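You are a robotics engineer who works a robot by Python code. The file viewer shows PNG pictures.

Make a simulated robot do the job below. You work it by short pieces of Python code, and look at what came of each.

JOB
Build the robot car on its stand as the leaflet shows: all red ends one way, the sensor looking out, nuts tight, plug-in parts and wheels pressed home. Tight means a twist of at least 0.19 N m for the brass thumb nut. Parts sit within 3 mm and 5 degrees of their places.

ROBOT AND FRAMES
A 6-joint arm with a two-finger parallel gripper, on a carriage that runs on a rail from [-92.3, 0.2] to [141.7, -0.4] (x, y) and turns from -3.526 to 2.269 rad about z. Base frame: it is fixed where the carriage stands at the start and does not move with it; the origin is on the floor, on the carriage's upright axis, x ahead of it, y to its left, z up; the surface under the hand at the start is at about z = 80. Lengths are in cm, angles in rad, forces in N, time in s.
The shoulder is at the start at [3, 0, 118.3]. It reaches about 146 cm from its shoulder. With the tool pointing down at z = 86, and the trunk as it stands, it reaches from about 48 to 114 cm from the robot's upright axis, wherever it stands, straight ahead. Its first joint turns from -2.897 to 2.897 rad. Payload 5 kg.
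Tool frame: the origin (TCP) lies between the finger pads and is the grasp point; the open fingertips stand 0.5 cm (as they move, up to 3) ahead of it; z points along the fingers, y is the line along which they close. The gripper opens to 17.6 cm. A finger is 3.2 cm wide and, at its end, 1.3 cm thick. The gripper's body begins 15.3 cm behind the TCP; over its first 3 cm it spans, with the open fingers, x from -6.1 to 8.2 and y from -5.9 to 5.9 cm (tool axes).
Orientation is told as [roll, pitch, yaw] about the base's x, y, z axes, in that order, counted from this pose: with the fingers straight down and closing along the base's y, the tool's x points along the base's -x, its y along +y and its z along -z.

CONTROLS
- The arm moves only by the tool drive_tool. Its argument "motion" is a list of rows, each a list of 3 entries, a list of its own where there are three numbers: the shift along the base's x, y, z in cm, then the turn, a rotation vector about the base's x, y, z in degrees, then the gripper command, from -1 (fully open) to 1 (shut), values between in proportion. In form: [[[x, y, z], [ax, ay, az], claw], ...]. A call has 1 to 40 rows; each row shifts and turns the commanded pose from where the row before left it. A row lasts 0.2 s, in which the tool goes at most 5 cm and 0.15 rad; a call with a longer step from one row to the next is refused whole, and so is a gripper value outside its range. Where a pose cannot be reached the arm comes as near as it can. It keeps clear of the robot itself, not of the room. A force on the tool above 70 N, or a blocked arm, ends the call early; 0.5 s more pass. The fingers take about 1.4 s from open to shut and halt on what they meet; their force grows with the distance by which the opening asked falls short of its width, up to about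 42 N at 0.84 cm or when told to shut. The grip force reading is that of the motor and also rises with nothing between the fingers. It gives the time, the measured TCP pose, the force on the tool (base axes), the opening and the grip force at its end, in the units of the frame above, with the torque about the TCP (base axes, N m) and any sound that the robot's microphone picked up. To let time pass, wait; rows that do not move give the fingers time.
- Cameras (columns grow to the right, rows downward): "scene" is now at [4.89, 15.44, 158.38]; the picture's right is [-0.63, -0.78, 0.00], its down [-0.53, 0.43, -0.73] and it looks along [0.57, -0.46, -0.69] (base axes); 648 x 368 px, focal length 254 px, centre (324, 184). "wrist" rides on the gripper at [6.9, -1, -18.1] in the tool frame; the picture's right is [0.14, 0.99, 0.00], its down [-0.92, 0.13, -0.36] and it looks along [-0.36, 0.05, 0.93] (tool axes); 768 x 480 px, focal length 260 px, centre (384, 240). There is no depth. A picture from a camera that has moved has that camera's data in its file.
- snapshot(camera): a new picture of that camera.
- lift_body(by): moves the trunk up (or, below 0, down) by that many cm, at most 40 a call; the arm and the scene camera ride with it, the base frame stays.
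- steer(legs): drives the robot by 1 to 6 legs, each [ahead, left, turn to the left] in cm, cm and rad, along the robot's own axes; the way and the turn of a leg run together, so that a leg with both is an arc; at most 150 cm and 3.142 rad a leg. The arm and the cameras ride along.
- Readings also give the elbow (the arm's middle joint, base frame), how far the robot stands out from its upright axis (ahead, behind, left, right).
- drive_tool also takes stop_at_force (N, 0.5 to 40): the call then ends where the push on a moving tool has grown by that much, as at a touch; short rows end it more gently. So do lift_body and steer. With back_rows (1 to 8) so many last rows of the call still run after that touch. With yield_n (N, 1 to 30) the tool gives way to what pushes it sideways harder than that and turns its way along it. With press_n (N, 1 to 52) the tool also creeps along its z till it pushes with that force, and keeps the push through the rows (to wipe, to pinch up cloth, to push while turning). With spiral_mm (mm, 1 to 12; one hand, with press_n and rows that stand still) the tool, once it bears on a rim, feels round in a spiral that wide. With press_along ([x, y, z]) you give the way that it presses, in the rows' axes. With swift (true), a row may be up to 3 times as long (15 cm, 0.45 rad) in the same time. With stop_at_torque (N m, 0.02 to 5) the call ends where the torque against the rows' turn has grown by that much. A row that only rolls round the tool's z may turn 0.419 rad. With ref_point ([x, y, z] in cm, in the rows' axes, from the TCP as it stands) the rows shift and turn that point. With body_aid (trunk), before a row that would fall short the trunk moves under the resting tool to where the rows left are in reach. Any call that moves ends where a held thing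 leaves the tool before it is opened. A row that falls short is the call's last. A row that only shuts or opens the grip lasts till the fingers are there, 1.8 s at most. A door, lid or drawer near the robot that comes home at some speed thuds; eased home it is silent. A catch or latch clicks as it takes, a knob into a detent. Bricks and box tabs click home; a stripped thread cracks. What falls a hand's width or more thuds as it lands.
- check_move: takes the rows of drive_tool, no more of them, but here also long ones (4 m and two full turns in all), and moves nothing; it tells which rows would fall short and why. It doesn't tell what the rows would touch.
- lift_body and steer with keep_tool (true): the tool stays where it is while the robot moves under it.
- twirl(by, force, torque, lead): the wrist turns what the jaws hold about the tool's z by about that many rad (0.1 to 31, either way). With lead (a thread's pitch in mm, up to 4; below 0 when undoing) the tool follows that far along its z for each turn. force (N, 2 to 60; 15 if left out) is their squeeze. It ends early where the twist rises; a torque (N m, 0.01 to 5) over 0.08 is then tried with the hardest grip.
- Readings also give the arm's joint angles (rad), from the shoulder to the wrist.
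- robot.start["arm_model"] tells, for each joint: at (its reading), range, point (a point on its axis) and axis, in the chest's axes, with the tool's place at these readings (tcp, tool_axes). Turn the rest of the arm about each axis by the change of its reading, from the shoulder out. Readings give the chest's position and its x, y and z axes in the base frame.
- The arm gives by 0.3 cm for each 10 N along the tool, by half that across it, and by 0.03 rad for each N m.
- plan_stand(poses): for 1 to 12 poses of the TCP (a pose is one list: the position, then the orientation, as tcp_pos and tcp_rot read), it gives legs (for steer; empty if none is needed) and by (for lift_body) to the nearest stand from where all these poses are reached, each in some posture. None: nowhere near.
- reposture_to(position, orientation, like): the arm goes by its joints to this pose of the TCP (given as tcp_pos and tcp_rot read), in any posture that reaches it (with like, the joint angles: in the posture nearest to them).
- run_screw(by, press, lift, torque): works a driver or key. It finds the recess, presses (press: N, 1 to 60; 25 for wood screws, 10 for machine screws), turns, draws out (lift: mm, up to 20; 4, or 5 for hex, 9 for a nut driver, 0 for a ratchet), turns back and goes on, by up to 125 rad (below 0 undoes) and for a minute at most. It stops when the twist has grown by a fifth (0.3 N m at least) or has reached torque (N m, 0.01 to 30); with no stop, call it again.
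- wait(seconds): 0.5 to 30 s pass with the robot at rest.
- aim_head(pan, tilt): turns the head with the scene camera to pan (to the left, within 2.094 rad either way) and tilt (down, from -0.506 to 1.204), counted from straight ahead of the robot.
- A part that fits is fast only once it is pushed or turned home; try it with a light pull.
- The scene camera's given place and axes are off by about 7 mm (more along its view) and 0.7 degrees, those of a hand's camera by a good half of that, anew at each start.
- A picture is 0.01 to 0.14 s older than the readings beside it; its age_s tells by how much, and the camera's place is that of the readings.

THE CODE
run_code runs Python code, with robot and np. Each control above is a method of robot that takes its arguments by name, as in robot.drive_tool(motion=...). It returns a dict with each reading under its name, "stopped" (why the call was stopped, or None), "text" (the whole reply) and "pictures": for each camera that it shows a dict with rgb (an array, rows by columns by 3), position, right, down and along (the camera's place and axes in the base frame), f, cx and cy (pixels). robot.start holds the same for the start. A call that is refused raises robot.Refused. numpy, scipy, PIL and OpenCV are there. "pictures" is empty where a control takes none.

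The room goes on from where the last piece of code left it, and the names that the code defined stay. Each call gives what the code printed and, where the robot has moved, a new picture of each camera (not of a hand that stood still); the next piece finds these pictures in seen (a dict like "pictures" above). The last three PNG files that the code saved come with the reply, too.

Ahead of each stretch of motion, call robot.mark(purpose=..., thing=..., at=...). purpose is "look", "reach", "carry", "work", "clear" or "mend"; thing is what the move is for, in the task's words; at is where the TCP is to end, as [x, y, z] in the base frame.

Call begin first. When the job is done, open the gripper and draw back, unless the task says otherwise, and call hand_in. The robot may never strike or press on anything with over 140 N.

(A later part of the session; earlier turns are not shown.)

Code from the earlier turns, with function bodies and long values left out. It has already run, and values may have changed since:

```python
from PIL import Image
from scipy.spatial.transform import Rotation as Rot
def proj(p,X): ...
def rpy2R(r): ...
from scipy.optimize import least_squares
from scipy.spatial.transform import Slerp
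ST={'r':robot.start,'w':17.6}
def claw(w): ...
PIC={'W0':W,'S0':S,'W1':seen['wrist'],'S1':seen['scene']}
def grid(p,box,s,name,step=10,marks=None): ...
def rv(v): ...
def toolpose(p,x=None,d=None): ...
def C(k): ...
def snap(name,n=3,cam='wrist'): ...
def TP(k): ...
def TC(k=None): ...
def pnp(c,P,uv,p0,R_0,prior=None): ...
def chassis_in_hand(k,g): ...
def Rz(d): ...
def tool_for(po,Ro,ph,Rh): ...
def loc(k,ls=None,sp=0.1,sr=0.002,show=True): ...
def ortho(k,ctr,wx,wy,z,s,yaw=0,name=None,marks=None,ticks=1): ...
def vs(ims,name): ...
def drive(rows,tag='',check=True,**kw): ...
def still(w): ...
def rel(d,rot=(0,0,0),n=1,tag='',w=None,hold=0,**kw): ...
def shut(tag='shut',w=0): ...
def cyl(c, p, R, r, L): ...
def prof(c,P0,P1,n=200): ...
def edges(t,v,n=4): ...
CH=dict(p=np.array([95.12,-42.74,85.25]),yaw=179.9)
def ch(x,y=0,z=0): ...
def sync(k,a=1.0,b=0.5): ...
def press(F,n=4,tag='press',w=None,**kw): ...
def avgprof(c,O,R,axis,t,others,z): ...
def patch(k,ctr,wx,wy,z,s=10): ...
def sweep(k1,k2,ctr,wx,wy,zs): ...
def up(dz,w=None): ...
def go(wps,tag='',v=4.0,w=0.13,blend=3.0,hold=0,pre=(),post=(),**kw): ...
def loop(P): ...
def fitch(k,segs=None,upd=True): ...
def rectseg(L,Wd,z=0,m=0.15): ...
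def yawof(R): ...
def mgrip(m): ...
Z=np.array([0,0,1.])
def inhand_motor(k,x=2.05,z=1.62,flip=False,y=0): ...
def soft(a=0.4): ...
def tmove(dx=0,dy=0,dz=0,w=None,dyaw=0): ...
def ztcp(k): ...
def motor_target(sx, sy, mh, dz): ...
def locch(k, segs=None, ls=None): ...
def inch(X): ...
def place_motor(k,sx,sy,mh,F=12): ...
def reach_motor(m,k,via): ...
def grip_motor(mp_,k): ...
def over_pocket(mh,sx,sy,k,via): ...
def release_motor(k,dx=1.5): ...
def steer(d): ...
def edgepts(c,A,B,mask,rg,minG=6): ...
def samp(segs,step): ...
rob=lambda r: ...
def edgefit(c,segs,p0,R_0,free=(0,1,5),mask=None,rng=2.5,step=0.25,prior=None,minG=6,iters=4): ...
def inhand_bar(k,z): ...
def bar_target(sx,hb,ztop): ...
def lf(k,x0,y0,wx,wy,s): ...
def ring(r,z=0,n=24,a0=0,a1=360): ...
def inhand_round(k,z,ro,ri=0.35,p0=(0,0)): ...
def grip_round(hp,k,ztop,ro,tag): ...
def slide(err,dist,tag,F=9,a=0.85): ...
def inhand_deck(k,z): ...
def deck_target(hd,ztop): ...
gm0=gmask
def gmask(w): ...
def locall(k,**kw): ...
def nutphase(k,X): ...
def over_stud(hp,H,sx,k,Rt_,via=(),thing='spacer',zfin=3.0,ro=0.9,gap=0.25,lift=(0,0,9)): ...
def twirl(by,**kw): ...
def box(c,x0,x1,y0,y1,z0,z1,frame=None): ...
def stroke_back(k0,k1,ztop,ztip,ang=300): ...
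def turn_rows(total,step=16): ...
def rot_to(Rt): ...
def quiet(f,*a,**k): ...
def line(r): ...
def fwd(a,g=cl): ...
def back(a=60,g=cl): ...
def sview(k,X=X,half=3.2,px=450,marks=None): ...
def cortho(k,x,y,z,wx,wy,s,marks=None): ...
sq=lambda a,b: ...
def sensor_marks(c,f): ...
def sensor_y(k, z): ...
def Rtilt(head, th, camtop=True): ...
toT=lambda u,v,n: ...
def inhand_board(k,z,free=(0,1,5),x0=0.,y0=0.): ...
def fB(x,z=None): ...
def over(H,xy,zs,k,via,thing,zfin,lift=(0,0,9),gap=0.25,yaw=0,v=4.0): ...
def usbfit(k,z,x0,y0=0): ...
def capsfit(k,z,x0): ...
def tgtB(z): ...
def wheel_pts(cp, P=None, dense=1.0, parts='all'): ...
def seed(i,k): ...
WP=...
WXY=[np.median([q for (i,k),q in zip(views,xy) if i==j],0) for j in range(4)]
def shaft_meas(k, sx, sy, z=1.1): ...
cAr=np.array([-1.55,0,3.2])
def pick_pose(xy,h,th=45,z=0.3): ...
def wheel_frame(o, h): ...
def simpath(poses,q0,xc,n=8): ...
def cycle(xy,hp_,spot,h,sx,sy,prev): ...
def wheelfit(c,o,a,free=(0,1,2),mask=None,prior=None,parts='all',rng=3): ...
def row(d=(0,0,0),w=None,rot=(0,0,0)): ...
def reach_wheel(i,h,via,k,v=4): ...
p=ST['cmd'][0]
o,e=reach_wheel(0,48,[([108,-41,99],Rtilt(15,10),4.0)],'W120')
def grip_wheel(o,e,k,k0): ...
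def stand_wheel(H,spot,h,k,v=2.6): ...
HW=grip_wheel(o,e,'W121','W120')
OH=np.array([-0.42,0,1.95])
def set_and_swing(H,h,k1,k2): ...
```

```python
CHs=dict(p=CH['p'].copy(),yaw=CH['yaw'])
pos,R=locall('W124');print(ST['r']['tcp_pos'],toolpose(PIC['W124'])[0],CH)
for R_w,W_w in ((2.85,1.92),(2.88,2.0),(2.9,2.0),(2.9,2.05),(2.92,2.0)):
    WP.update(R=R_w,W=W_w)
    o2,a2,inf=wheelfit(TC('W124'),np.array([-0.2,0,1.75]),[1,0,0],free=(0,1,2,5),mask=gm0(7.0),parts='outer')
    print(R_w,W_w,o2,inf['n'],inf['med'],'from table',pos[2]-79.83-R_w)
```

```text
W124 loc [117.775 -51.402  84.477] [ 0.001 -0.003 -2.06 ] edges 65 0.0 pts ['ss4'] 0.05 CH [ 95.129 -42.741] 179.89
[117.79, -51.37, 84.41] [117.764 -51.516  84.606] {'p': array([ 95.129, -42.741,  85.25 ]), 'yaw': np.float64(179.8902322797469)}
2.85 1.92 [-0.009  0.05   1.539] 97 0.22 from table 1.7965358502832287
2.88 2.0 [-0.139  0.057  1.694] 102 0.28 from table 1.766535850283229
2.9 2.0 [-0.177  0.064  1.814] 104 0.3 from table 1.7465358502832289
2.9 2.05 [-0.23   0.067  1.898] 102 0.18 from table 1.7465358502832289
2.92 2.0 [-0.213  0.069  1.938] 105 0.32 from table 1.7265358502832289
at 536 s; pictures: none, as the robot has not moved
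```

```python
WP.update(R=2.88,W=2.03,H=2.6,zd=1.6)
AX=dict(x=8.28,z=1.19,tip=7.08)
def regrip(o2,k,k0):
    r=drive([tmove(0,0.7*o2[1],0,6.3),still(0)],'grip wheel');assert 5.3<r['width']<6.0
    snap(k);pos,R=locall(k);zh=pos[2]-79.83-WP['R']
    o3,a3,inf=wheelfit(TC(k),np.array([o2[0],0,zh]),[1,0,0],free=(0,1,2),mask=gm0(5.7),prior=(.5,.1,.06),parts='outer')
    o4,a4,inf4=wheelfit(TC(k),np.array([o2[0],0,zh]),[1,0,0],free=(0,1,2,4),mask=gm0(5.7),prior=(.5,.1,.3,.1))
    print('zh',round(zh,3),'fit',o3,inf['n'],inf['med'],'| free',o4,a4,inf4['med'],'| axis from table',R.T@Z)
    grid(PIC[k],(320,170,450,290),8,'b.png',marks=inf4['pts'][::2])
    return dict(o=np.array([o3[0],0.5*o3[1],o3[2]]),a=np.array([1.,0,0]))
def wtgt(H,sx,sy,yhub):
    a=-sy*Rz(CH['yaw'])[:,1];R=np.c_[a,np.cross(-Z,a),-Z]
    return ch(AX['x']*sx,sy*yhub,AX['z'])-R@(H['o']+[WP['H'],0,0]),R
def wrep(H,k,sx,sy):
    snap(k);pos,R=locall(k);e=inch(pos+R@(H['o']+[WP['H'],0,0]));Rt=wtgt(H,sx,sy,7)[1]
    print('  hub end: dx %.3f  |y| %.3f  dz %.3f'%(e[0]-AX['x']*sx,abs(e[1]),e[2]-AX['z']),'rot',np.degrees(Rot.from_matrix(R@Rt.T).as_rotvec()).round(2))
    return ch(AX['x']*sx,e[1],AX['z'])-ch(*e),e
def wshow(k,sx,sy,name='a.png'):
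    c=C(k);return grid(PIC[k],(335,160,435,260),9,name,marks=[proj(c,np.array([ch(AX['x']*sx+s*.27,sy*y,AX['z']) for y in (5.85,7.0)])) for s in (-1,1)])
def to_axle(H,sx,sy,k,v=2.8):
    robot.mark(purpose='carry',thing='wheel',at=wtgt(H,sx,sy,6.15)[0].tolist())
    p,R=ST['cmd'];pt,Rt=wtgt(H,sx,sy,AX['tip']+1.15);a=Rt[:,0];far=pt-a*1.5
    p1=np.array([p[0]-3,p[1]*.6+far[1]*.4,pt[2]-0.5]);p2=np.array([max(108.,pt[0]+3),far[1],pt[2]+0.3]);Rm=Slerp([0,1],Rot.from_matrix([R,Rt]))([0.3]).as_matrix()[0]
    r=go([(p+[0,0,1.5],None,None),(p1,Rm,None),(p2,Rt,None),(far+[0.7,0,0.3],None,None),(pt,None,None)],'to axle',v=v,blend=2,post=[row(a*.2),row(a*.15)]);assert not r['stopped']
    wrep(H,k,sx,sy);sync(k,a=0.75,b=0.5)
    r=go([(*wtgt(H,sx,sy,AX['tip']+0.3),None)],'trim',v=0.3,stop_at_force=5)
    err,e=wrep(H,k+'b',sx,sy);wshow(k+'b',sx,sy);return err
HW=regrip(np.array([-0.17,0.06,1.77]),'W125','W124')
err=to_axle(HW,1,1,'W126');print(err)
```

```text
170 grip wheel t 537.0 pos [117.78, -51.31, 84.54] rot [0.0, -0.003, -2.058] F [0.2, 0.8, -0.4] T [0.01, 0.0, -0.01] w 5.69 gf 41.0 q [0.583, 1.014, 0.0, 1.367, -0.003, 0.761, 1.482]  
   > joints allow a turn about the tool's z of: [1.396, -4.363]
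   meas-cmd [ 0.01  0.13 -0.09] [-0.003  0.001  0.001]
W125 loc [117.858 -51.348  84.468] [ 0.    -0.003 -2.059] edges 68 0.09 pts ['ss3', 'ss4'] 0.22 CH [ 95.119 -42.728] 179.89
zh 1.758 fit [-0.172  0.041  1.757] 73 0.2 | free [-0.17   0.002  1.728] [1.    0.    0.009] 0.28 | axis from table [-0.003  0.    -1.   ]
171 to axle t 540.7 pos [86.84, -52.89, 87.99] rot [0.003, -0.003, -1.574] F [0.9, 0.9, -0.2] T [-0.04, 0.04, -0.01] w 5.69 gf 40.9 q [0.846, 0.752, 0.0, 1.979, 0.0, 0.408, 0.728]  
   > joints allow a turn about the tool's z of: [2.269, -3.665]
   meas-cmd [ 0.04  0.13 -0.21] [-0.003 -0.003 -0.001]
W126 loc [ 86.854 -52.975  87.912] [ 0.002 -0.001 -1.573] edges 60 0.15 pts ['ss1'] 0.09 CH [ 95.133 -42.719] 179.87
  hub end: dx -0.048  |y| 7.849  dz -0.288 rot [-0.07 -0.12 -0.01]
   sync [ 0.056  0.045 -0.285] [-0.001 -0.002 -0.   ]
172 trim t 541.7 pos [86.88, -52.44, 88.39] rot [0.003, -0.003, -1.574] F [0.0, 0.0, -0.1] T [-0.01, -0.03, 0.01] w 5.69 gf 40.8 q [0.841, 0.745, 0.0, 1.988, 0.002, 0.407, 0.733]  
   > joints allow a turn about the tool's z of: [2.269, -3.665]
   meas-cmd [0.07 0.07 0.19] [-0.003 -0.003 -0.001]
W126b loc [ 86.836 -52.439  88.285] [ 0.002 -0.002 -1.574] edges 71 0.12 pts [] None CH [ 95.132 -42.719] 179.86
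  hub end: dx -0.034  |y| 7.316  dz 0.083 rot [-0.12 -0.1  -0.04]
[-0.034  0.    -0.083]
at 542 s; pictures: scene, wrist, b.png, a.png
```

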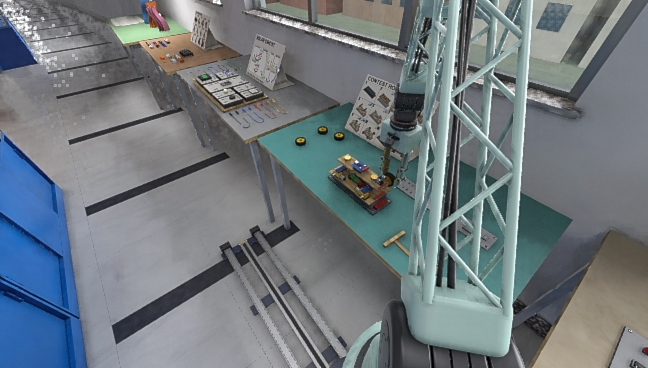

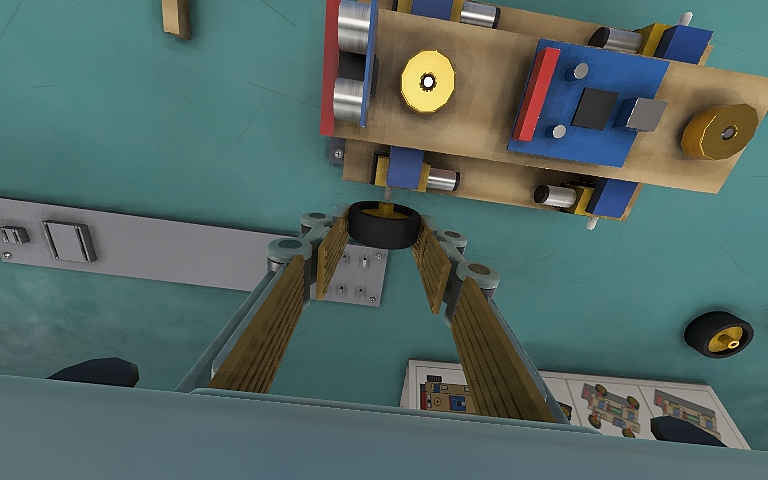

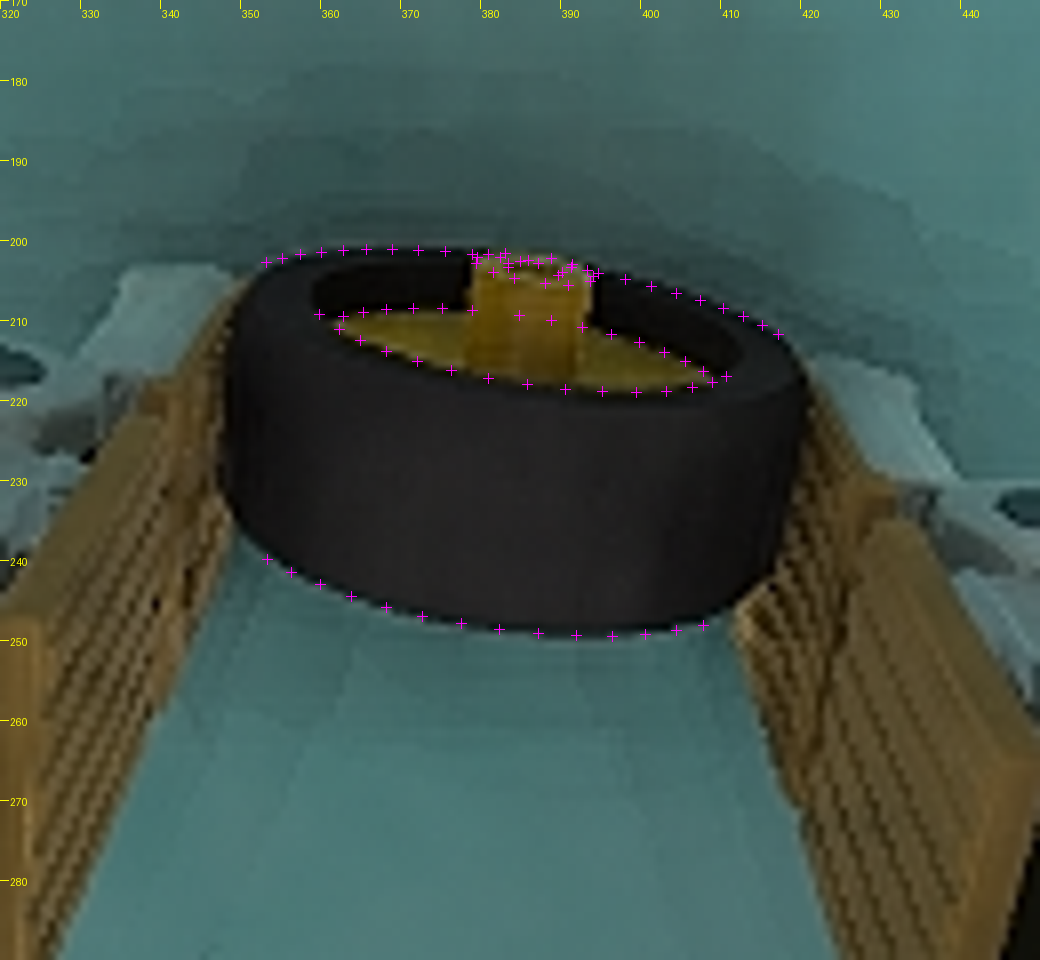

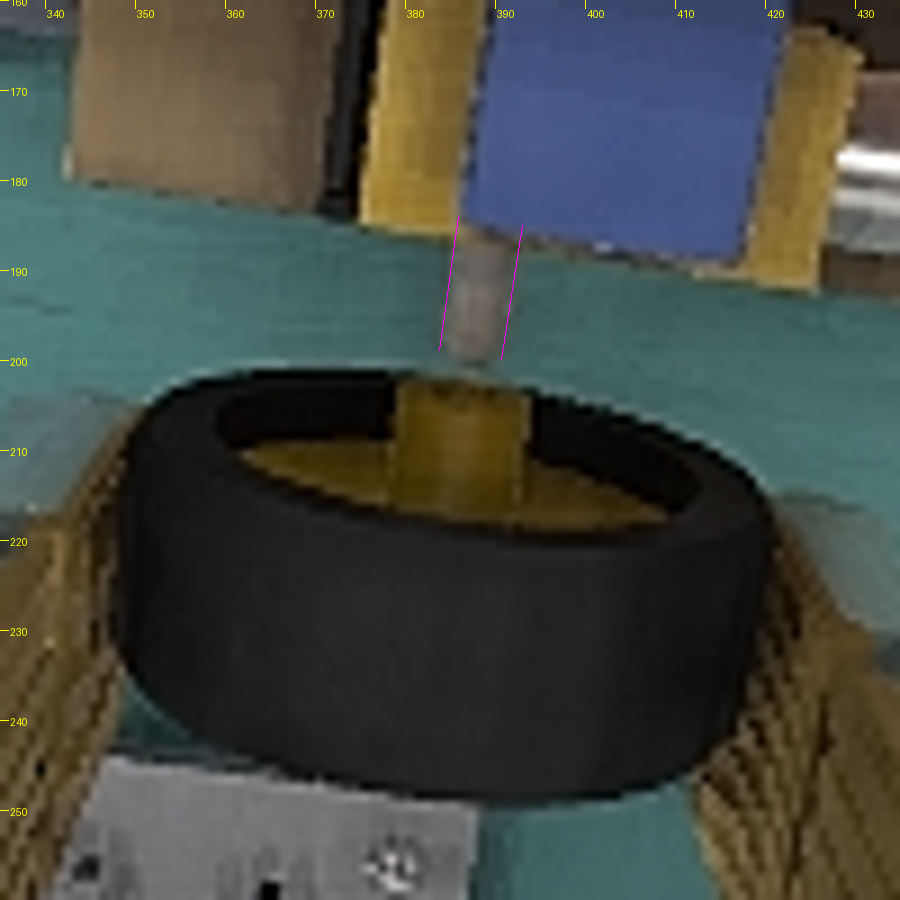

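```python
def slide_on(H,sx,sy,err,k):
    a=wtgt(H,sx,sy,7)[1][:,0]
    r=drive([row(0.8*err+a*0.05)]+[row(a*.15)]*11,'slide wheel on',stop_at_force=5,yield_n=3)
    e=wrep(H,k,sx,sy);wshow(k,sx,sy);return r
r=slide_on(HW,1,1,err,'W127')
```

```text
173 slide wheel on t 544.5 pos [86.88, -51.25, 88.22] rot [0.002, -0.003, -1.578] F [-0.9, -1.0, -0.2] T [0.07, 0.01, -0.03] w 5.69 gf 40.8 q [0.829, 0.738, 0.0, 2.012, -0.002, 0.387, 0.752] STOP stopped in row 12: the force on the tool changed by as much as was asked; the commanded pose now lies on the row's line, as far along as the tool got
   > joints allow a turn about the tool's z of: [2.269, -3.665]
   > heard: snap
   > stopped in row 12: the force on the tool changed by as much as was asked; the commanded pose now lies on the row's line, as far along as the tool got
   meas-cmd [ 0.09 -0.    0.09] [-0.003 -0.002 -0.005]
W127 loc [ 86.845 -51.186  88.241] [ 0.002 -0.003 -1.578] edges 75 0.11 pts ['ss1'] 0.24 CH [ 95.153 -42.736] 179.87
  hub end: dx -0.029  |y| 6.047  dz 0.037 rot [-0.18 -0.11 -0.29]
at 544 s; pictures: scene, wrist, a.png
```

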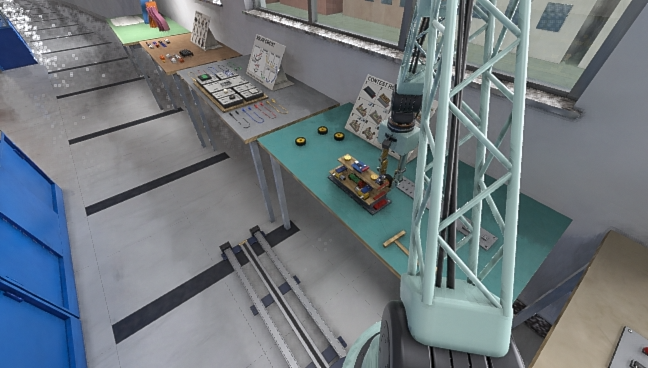

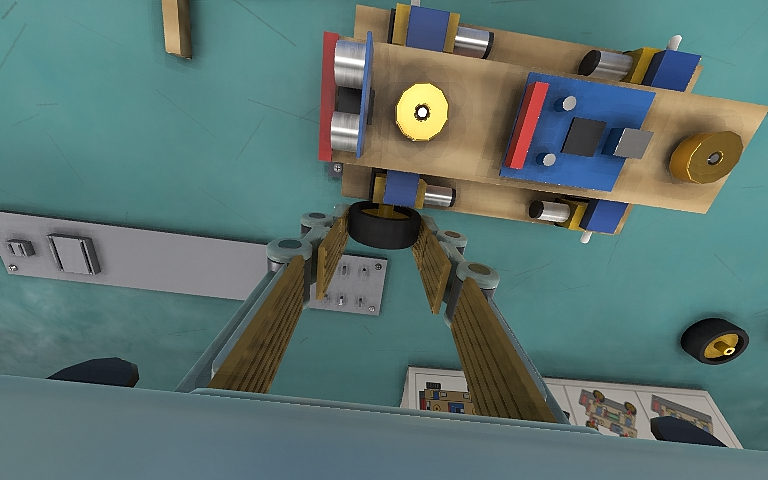

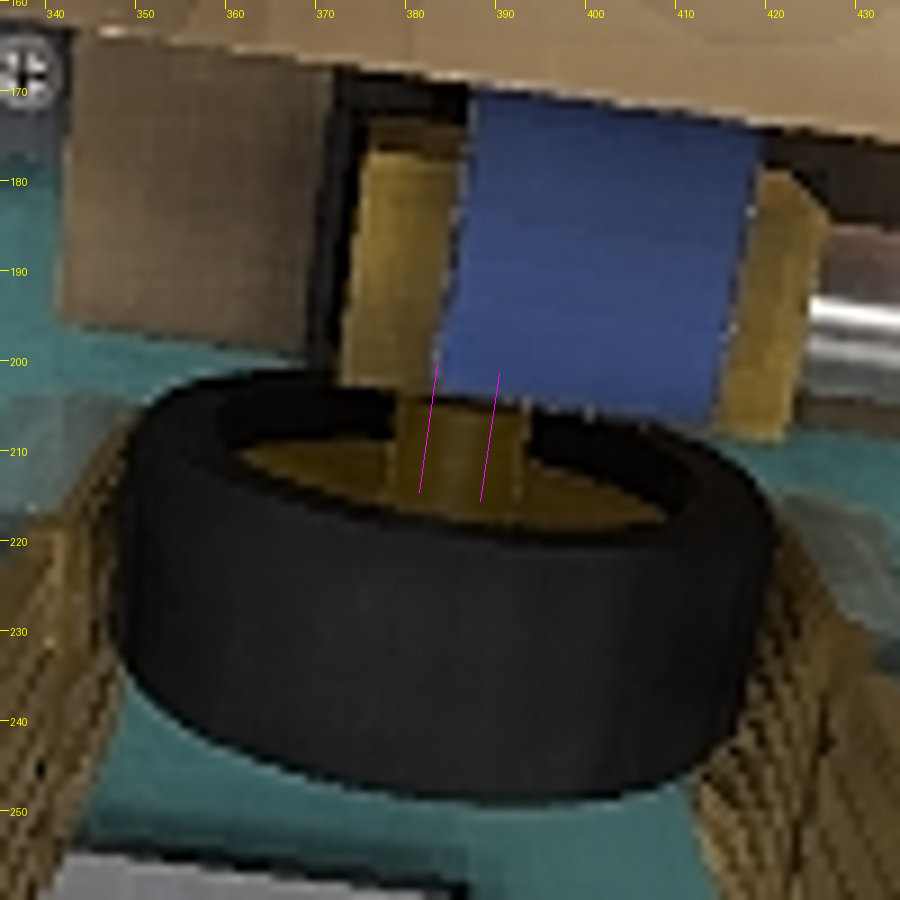

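```python
def seat_check(H,sx,sy,k):
    a=wtgt(H,sx,sy,7)[1][:,0]
    robot.mark(purpose='work',thing='wheel',at=ST['cmd'][0].tolist())
    r=drive([row(a*.1),row(a*.08),row(),row(),row()],'press wheel');wrep(H,k,sx,sy)
    r=drive([row(-a*.18),row(-a*.12),row(),row(),row()],'light pull');wrep(H,k+'b',sx,sy);return r
r=seat_check(HW,1,1,'W128')
```

```text
174 press wheel t 545.5 pos [86.88, -51.24, 88.22] rot [0.002, -0.003, -1.578] F [-0.6, -2.9, -0.1] T [0.04, 0.01, -0.01] w 5.69 gf 41.4 q [0.829, 0.738, 0.0, 2.012, -0.002, 0.387, 0.754]  
   > mean force: [-0.71, -4.49, -0.02]
   > joints allow a turn about the tool's z of: [2.269, -3.665]
   meas-cmd [ 0.09 -0.17  0.09] [-0.003 -0.002 -0.005]
W128 loc [ 86.862 -51.198  88.246] [ 0.002 -0.004 -1.578] edges 77 0.1 pts ['ss1'] 0.15 CH [ 95.166 -42.753] 179.85
  hub end: dx -0.032  |y| 6.045  dz 0.041 rot [-0.21 -0.12 -0.27]
175 light pull t 546.6 pos [86.86, -51.29, 88.36] rot [0.003, -0.003, -1.576] F [0.5, 1.6, -0.1] T [0.05, -0.01, 0.05] w 5.69 gf 41.5 q [0.831, 0.738, 0.0, 2.009, 0.0, 0.389, 0.747]  
   > mean force: [0.5, 1.68, 0.0]
   > joints allow a turn about the tool's z of: [2.269, -3.665]
   meas-cmd [0.07 0.08 0.23] [-0.003 -0.003 -0.003]
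W128b loc [ 86.874 -51.222  88.263] [ 0.002 -0.003 -1.578] edges 76 0.1 pts [] None CH [ 95.17  -42.762] 179.93
  hub end: dx -0.032  |y| 6.047  dz 0.059 rot [-0.18 -0.1  -0.34]
at 547 s; pictures: scene, wrist
```

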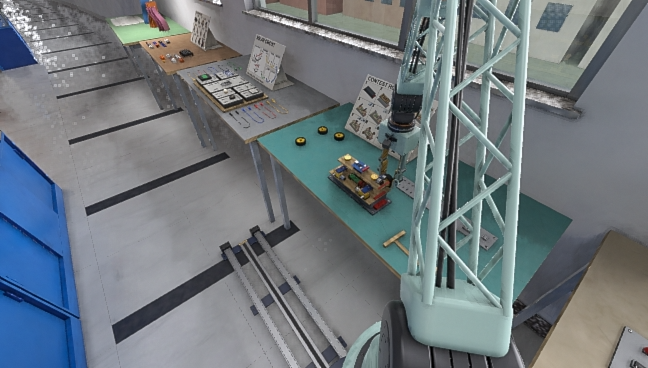

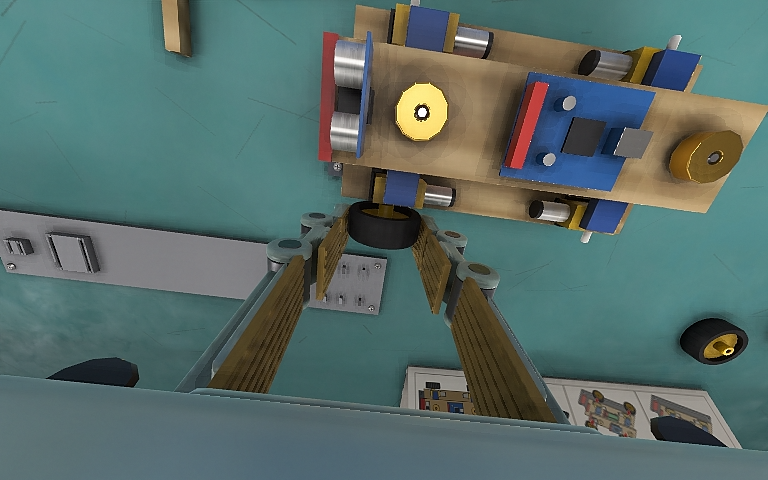

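```python
def release_wheel(H,sx,sy,k):
    a=wtgt(H,sx,sy,7)[1][:,0];p=ST['cmd'][0]
    robot.mark(purpose='clear',thing='wheel',at=(p+[0,0,5]-a*1.2).tolist())
    r=drive([row(a*.08),still(7.3),row(1.2*Z-a*.2,7.3),row(2.2*Z-a*.5,7.3),row(1.6*Z-a*.5,7.3)],'clear');snap(k);quiet(locall,k)
release_wheel(HW,1,1,'W129')
o,e=reach_wheel(1,48,[([110,-52,95],Rtilt(72,14),7.3)],'W130')
Image.fromarray(PIC['W129']['rgb']).crop((250,40,650,320)).resize((1200,840),Image.LANCZOS).save('b.png')
```

```text
176 clear t 548.3 pos [86.85, -52.33, 93.34] rot [0.002, -0.001, -1.578] F [-1.1, 0.0, 0.3] T [0.03, 0.05, -0.05] w 7.35 gf 0.1 q [0.841, 0.675, 0.0, 1.983, 0.002, 0.48, 0.735]  
   > joints allow a turn about the tool's z of: [2.269, -3.665]
   meas-cmd [0.07 0.16 0.21] [-0.001 -0.002 -0.005]
177 to wheel t 552.3 pos [138.38, -44.07, 83.82] rot [-0.003, 0.785, -2.313] F [-0.2, -0.5, -0.2] T [0.06, -0.01, 0.03] w 7.31 gf 0.0 q [0.639, 1.269, 0.0, 0.977, 0.942, 1.051, 1.112]  
   > joints allow a turn about the tool's z of: [1.745, -4.014]
   meas-cmd [0.08 0.06 0.28] [ 0.001  0.002 -0.007]
wheel [139.168 -43.282  79.83 ] 212 0.34 lateral -0.06 along -0.06 corner z 0.66
at 552 s; pictures: scene, wrist, a.png, b.png
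```

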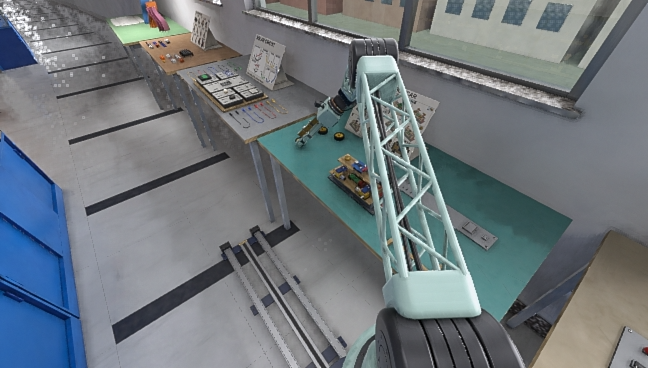

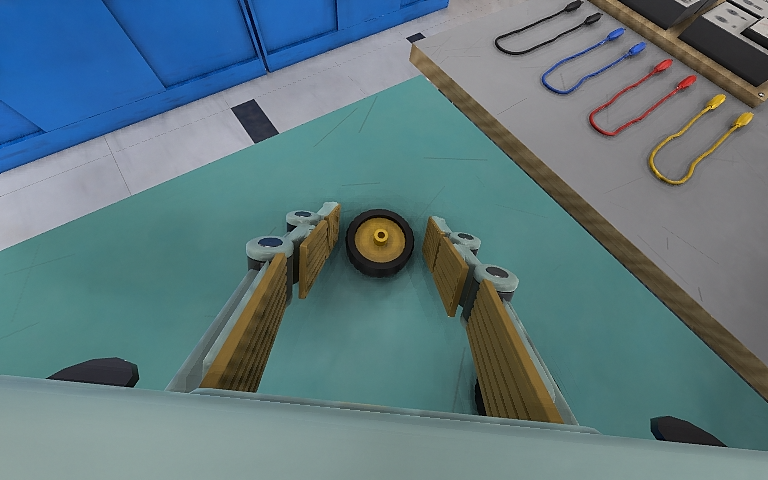

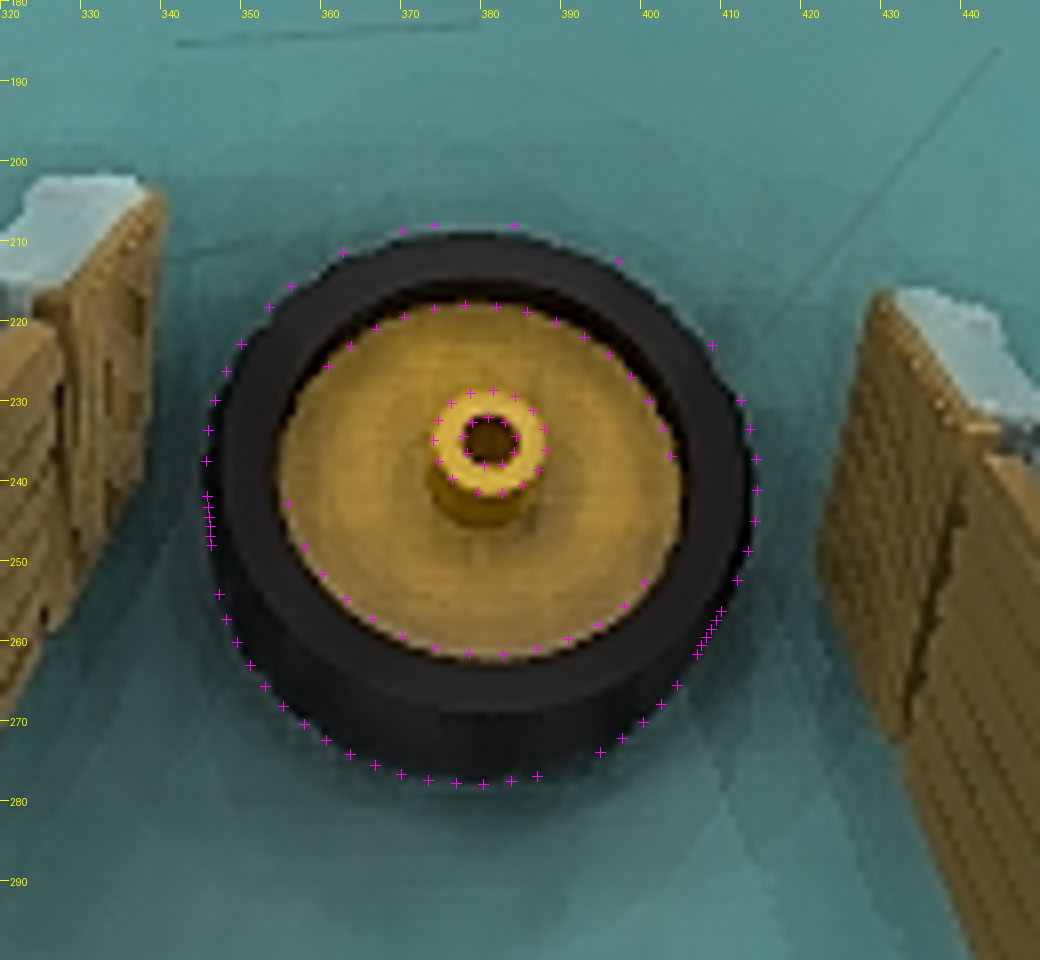

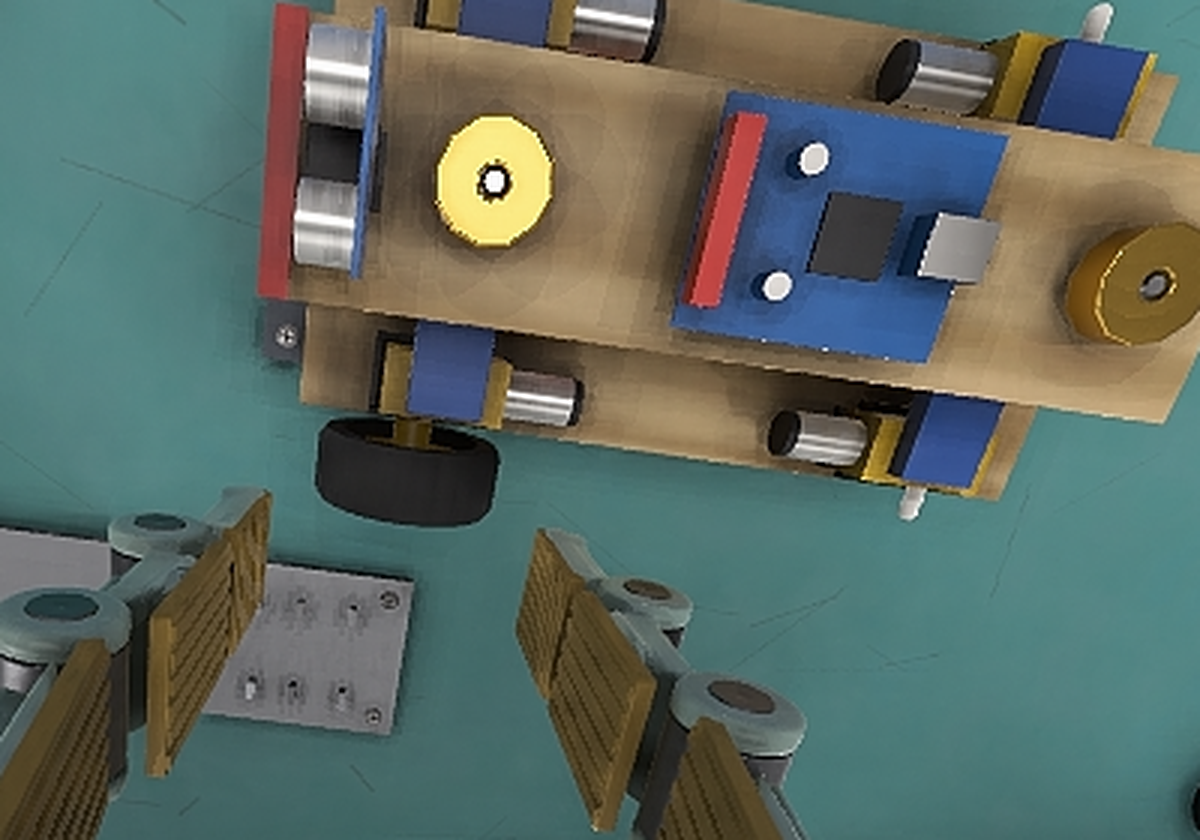

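```python
ST['cmd']=(ST['cmd'][0]+[0.05,0.05,0.2],ST['cmd'][1])
def grip_wheel(o,e,k,k0):
    R=ST['cmd'][1];d=R[:,1]*(e@R[:,1])*0.7+Z*np.clip(0.35+e[2],-0.3,0.1)
    r=drive([row(d,6.6),still(0)],'grip wheel');assert 5.3<r['width']<6.0
    snap(k);pos,R=TP(k);pos[2]=ztcp(k);oh=R.T@(o-pos);ah=R.T@Z;oh[1]=0
    o2,a2,inf=wheelfit(TC(k),oh,ah,free=(0,1,2),mask=gm0(5.7),prior=(.3,.3,.1));print('in hand',oh,'fit',o2,inf['n'],inf['med'])
    return dict(o=o2,a=ah)
HW=grip_wheel(o,e,'W131','W130')
stand_wheel(HW,(118,-51.5),62,'W132')
```

```text
178 grip wheel t 553.4 pos [138.44, -43.91, 83.51] rot [-0.003, 0.785, -2.313] F [-0.1, 0.3, 0.6] T [0.0, -0.02, 0.01] w 5.71 gf 41.5 q [0.639, 1.272, 0.0, 0.979, 0.946, 1.049, 1.108]  
   > joints allow a turn about the tool's z of: [1.92, -4.014]
   meas-cmd [0.13 0.14 0.07] [ 0.001  0.002 -0.007]
in hand [-1.875  0.     3.272] fit [-1.74   0.015  3.226] 165 0.28
179 stand wheel t 557.4 pos [119.15, -49.26, 84.4] rot [0.006, -0.793, -2.07] F [0.3, -0.8, 0.6] T [0.02, 0.0, 0.01] w 5.71 gf 41.3 q [0.302, 1.145, 0.0, 1.302, -0.902, 1.101, 2.365]  
   > joints allow a turn about the tool's z of: [0.524, -5.236]
   meas-cmd [-0.04 -0.02  0.02] [-0.009 -0.    -0.006]
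in hand [-1.86   0.035  3.43 ] 191 0.39 axis [ 0.474  0.88  -0.006] gap 0.724360040978405 finger corner 1.2773345173028616
at 557 s; pictures: scene, wrist, a.png
```

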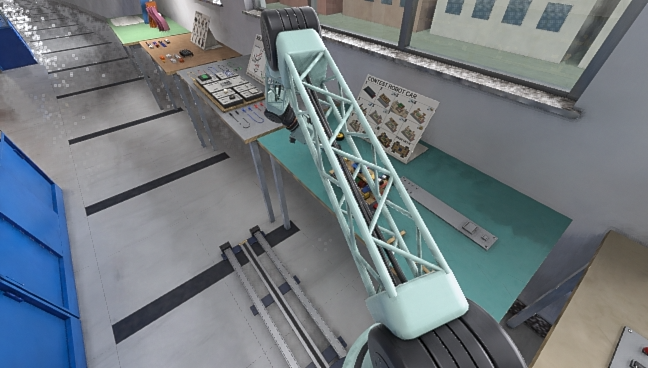

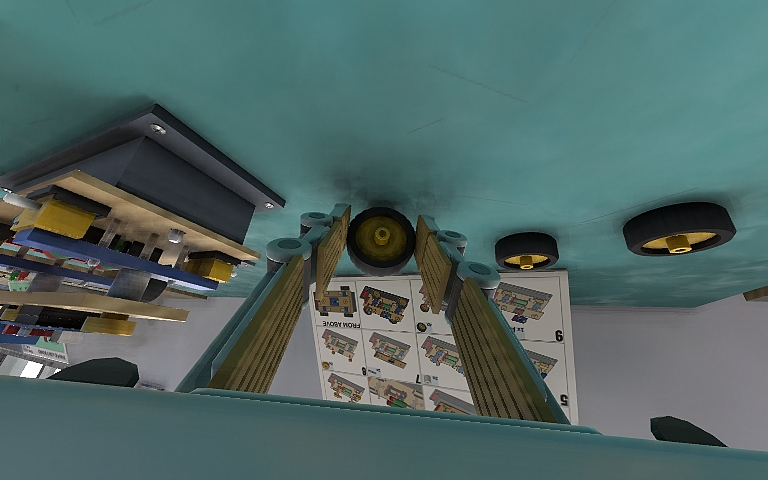

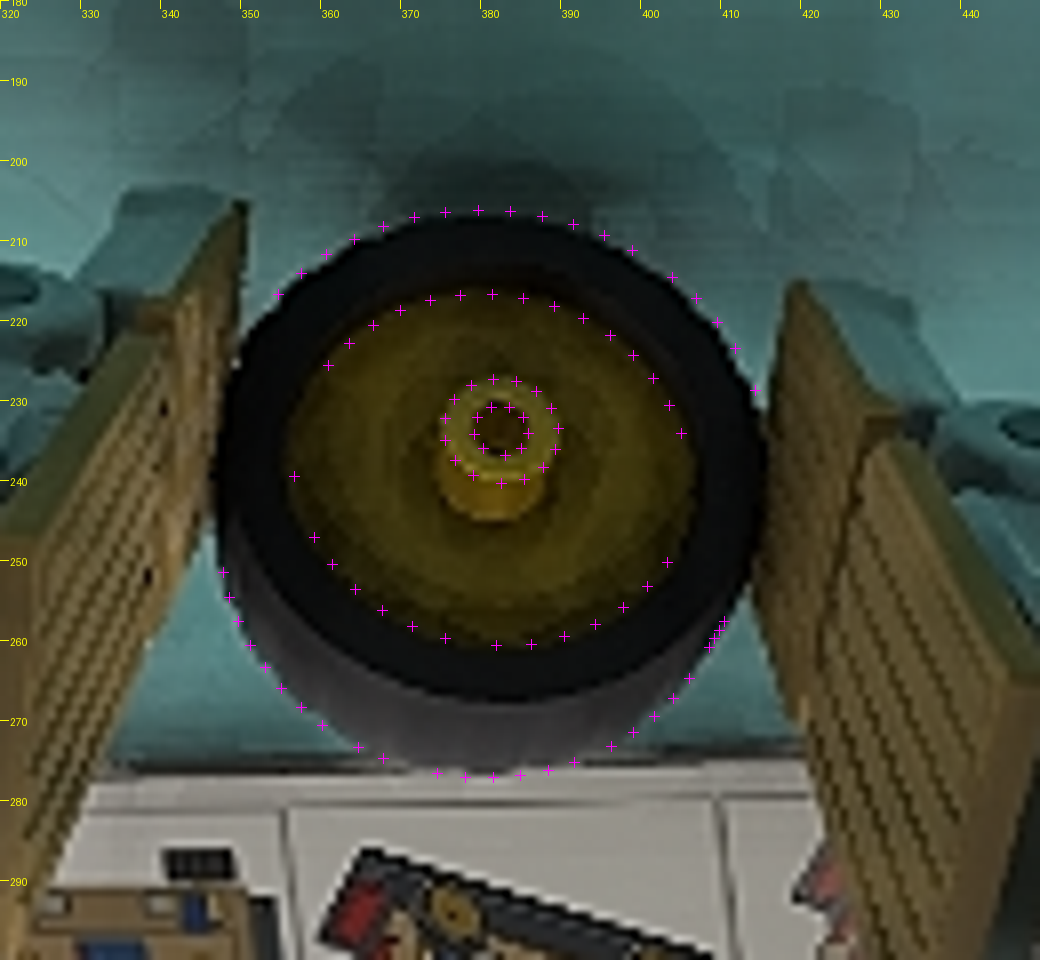

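```python
OH=np.array([-0.3,0,1.9])
def set_and_swing(H,h,k1,k2):
    r=drive([row((0,0,-.16))]*10,'set down',stop_at_force=3);assert r['stopped']
    snap(k1);pos,R=TP(k1);pos=(pos+np.array(r['tcp_pos']))/2;ow=pos+R@H['o'];print('axle over table',ow[2]-79.83);assert abs(ow[2]-79.83-2.88)<0.3;ow[2]=79.83+2.88
    R3=Rtilt(h,0);p,Rc_=ST['cmd'];p3=ow-R3@OH
    robot.mark(purpose='reach',thing='wheel',at=p3.tolist())
    Rm=Rtilt(h,-22);pm=ow-Rm@((H['o']+OH)/2)+0.3*Z
    r=go([(pm,Rm,7.0),(p3,R3,7.0)],'swing upright',w=0.115,blend=0,pre=[still(7.0)]);assert not r['stopped']
    snap(k2);pos,R=TP(k2);zh=ztcp(k2)-79.83-2.88
    o2,a2,inf=wheelfit(TC(k2),np.array([OH[0]+.1,0,zh]),R.T@R3[:,0],free=(0,1,2,5),mask=gm0(7.0),prior=(.5,.5,.15,.05),rng=4.5,parts='outer')
    print('zh',zh,'fit',o2,a2,inf['n'],inf['med']);grid(PIC[k2],(320,170,450,290),8,'a.png',marks=inf['pts'][::2]);return o2
o2=set_and_swing(HW,62,'W133','W134')
```

```text
180 set down t 559.1 pos [119.18, -49.12, 83.85] rot [0.006, -0.793, -2.07] F [1.3, -0.6, 0.0] T [-0.01, 0.01, -0.01] w 5.71 gf 41.2 q [0.302, 1.154, 0.0, 1.299, -0.904, 1.096, 2.368] STOP stopped in row 6: the force on the tool changed by as much as was asked; the commanded pose now lies on the row's line, as far along as the tool got
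   > joints allow a turn about the tool's z of: [0.524, -5.236]
   > stopped in row 6: the force on the tool changed by as much as was asked; the commanded pose now lies on the row's line, as far along as the tool got
   meas-cmd [-0.01  0.12  0.  ] [-0.009 -0.    -0.006]
axle over table 2.9081173272960115
181 swing upright t 561.9 pos [117.6, -52.13, 84.62] rot [0.004, -0.008, -2.067] F [0.3, 0.8, 0.2] T [-0.02, 0.01, 0.02] w 7.01 gf 0.0 q [0.586, 1.014, 0.0, 1.367, -0.012, 0.757, 1.489]  
   > joints allow a turn about the tool's z of: [1.396, -4.363]
   meas-cmd [0.05 0.03 0.01] [-0.009  0.    -0.007]
zh 1.9251000668208134 fit [-0.131  0.241  1.85 ] [ 1.     0.021 -0.006] 91 0.21
at 562 s; pictures: scene, wrist, a.png
```

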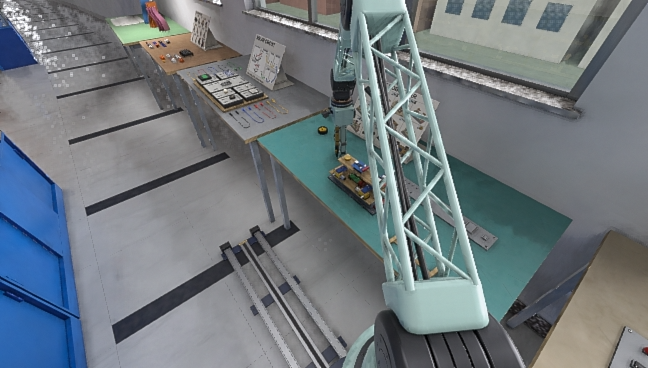

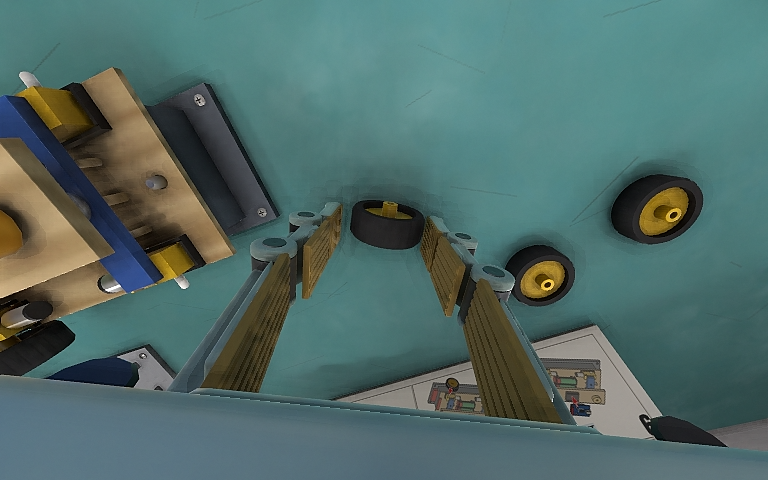

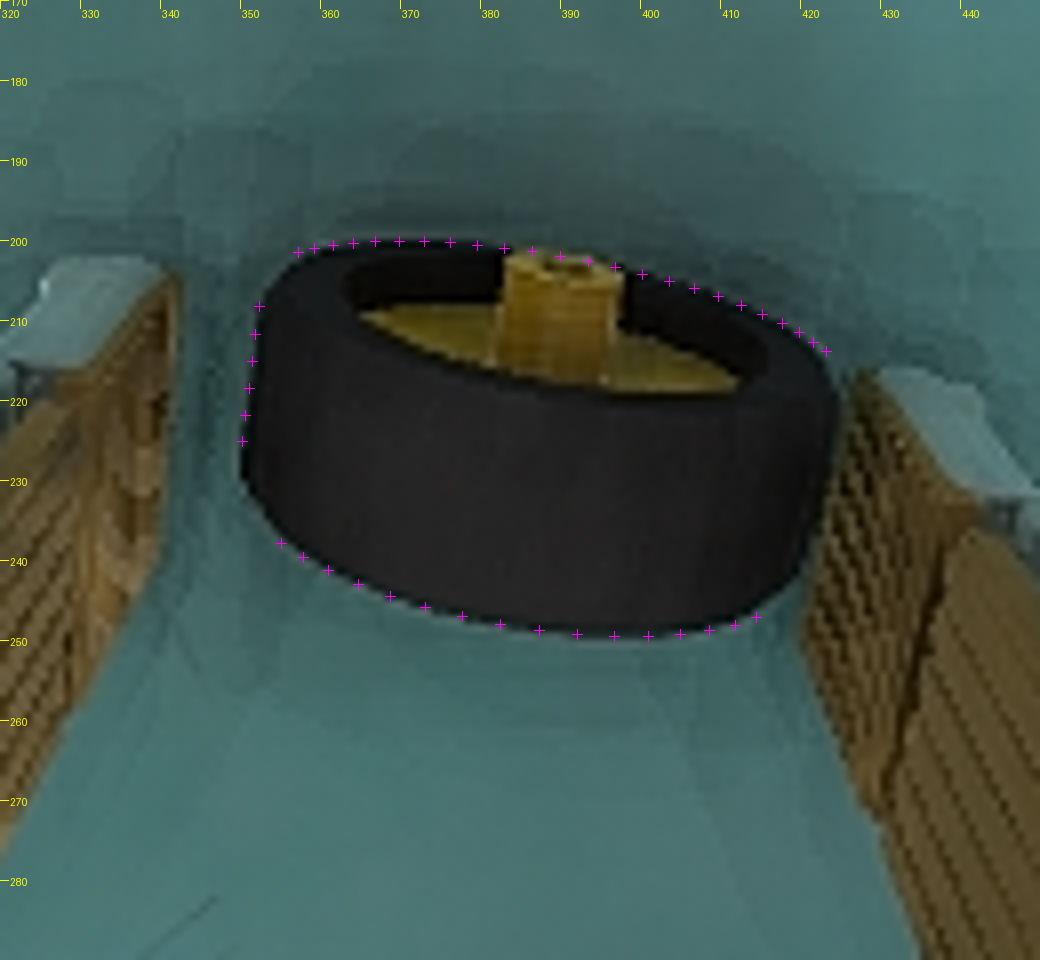

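```python
def regrip(o2,k,k0,h):
    Rm=rpy2R(ST['r']['tcp_rot']);p,Rc_=ST['cmd'];dr=Rot.from_matrix(Rm@Rc_.T).as_rotvec();ST['cmd']=(p,rv(0.8*dr)@Rc_)
    rot=np.degrees(Rot.from_matrix(Rtilt(h,0)@ST['cmd'][1].T).as_rotvec())
    r=drive([row(ST['cmd'][1][:,1]*0.7*o2[1],6.5,rot),still(0)],'grip wheel');assert 5.3<r['width']<6.0
    snap(k);pos,R=locall(k);zh=pos[2]-79.83-WP['R']
    o3,a3,inf=wheelfit(TC(k),np.array([o2[0],0,zh]),[1,0,0],free=(0,1,2),mask=gm0(5.7),prior=(.5,.1,.06),parts='outer')
    o4,a4,inf4=wheelfit(TC(k),np.array([o2[0],0,zh]),[1,0,0],free=(0,1,2,4),mask=gm0(5.7),prior=(.5,.1,.3,.1))
    print('zh',round(zh,3),'fit',o3,inf['n'],inf['med'],'| free',o4,a4,inf4['med'],'| axis from table',R.T@Z)
    grid(PIC[k],(320,170,450,290),8,'b.png',marks=inf4['pts'][::2])
    return dict(o=np.array([o3[0],0.5*o3[1],o3[2]]),a=np.array([1.,0,0]))
def to_axle(H,sx,sy,k,v=2.8):
    robot.mark(purpose='carry',thing='wheel',at=wtgt(H,sx,sy,6.05)[0].tolist())
    p,R=ST['cmd'];pt,Rt=wtgt(H,sx,sy,AX['tip']+1.15);a=Rt[:,0];far=pt-a*1.5
    p1=np.array([p[0]-3,p[1]*.6+far[1]*.4,pt[2]-0.5]);p2=np.array([109.,far[1],pt[2]+0.2]);Rm=Slerp([0,1],Rot.from_matrix([R,Rt]))([0.4]).as_matrix()[0]
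    r=go([(p+[0,0,1.5],None,None),(p1,Rm,None),(p2,Rt,None),(far+[0.7,0,0.1],None,None),(pt,None,None)],'to axle',v=v,blend=2,post=[row(a*.2),row(a*.15)]);assert not r['stopped']
    wrep(H,k,sx,sy);sync(k,a=0.65,b=0.5)
    r=go([(*wtgt(H,sx,sy,AX['tip']+0.3),None)],'trim',v=0.3,stop_at_force=5)
    err,e=wrep(H,k+'b',sx,sy);wshow(k+'b',sx,sy);return err
HW=regrip(o2,'W135','W134',62)
err=to_axle(HW,-1,1,'W136',v=2.2);print(err)
```

```text
182 grip wheel t 563.1 pos [117.68, -52.17, 84.61] rot [-0.002, 0.005, -2.058] F [0.7, -0.1, -0.5] T [-0.01, -0.04, 0.0] w 5.7 gf 41.1 q [0.592, 1.018, 0.0, 1.356, 0.003, 0.77, 1.464]  
   > joints allow a turn about the tool's z of: [1.396, -4.363]
   meas-cmd [-0.02  0.07 -0.  ] [ 0.005 -0.001  0.001]
W135 loc [117.683 -52.145  84.516] [-0.001  0.004 -2.059] edges 73 0.09 pts ['ss4'] 0.19 CH [ 95.133 -42.797] 179.98
zh 1.806 fit [-0.107 -0.001  1.829] 74 0.29 | free [-0.115  0.036  1.823] [1.    0.    0.009] 0.36 | axis from table [ 0.004 -0.001 -1.   ]
183 to axle t 566.1 pos [103.36, -53.04, 88.28] rot [-0.004, 0.001, -1.572] F [0.0, -0.2, -0.6] T [-0.01, -0.05, 0.01] w 5.7 gf 41.5 q [0.696, 0.855, 0.0, 1.674, -0.002, 0.616, 0.876]  
   > joints allow a turn about the tool's z of: [2.094, -3.84]
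   meas-cmd [-0.05  0.13  0.01] [ 0.001  0.004 -0.001]
W136 loc [103.324 -53.043  88.226] [-0.004  0.002 -1.571] edges 50 0.11 pts [] None CH [ 95.136 -42.796] 179.99
  hub end: dx 0.097  |y| 7.750  dz -0.037 rot [ 0.13  0.21 -0.01]
   sync [-0.086  0.129 -0.043] [0.002 0.004 0.   ]
184 trim t 566.9 pos [103.46, -52.44, 88.22] rot [-0.005, 0.001, -1.572] F [0.1, -0.2, 0.4] T [-0.03, -0.01, 0.03] w 5.7 gf 41.2 q [0.691, 0.853, 0.0, 1.681, -0.002, 0.613, 0.883]  
   > joints allow a turn about the tool's z of: [2.094, -3.84]
   meas-cmd [ 0.04  0.23 -0.05] [ 0.001  0.005 -0.001]
W136b loc [103.419 -52.559  88.165] [-0.006  0.002 -1.572] edges 51 0.19 pts [] None CH [ 95.134 -42.787] 180.01
  hub end: dx 0.006  |y| 7.277  dz -0.099 rot [ 0.11  0.35 -0.06]
[0.006 0.    0.099]
at 567 s; pictures: scene, wrist, b.png, a.png
```

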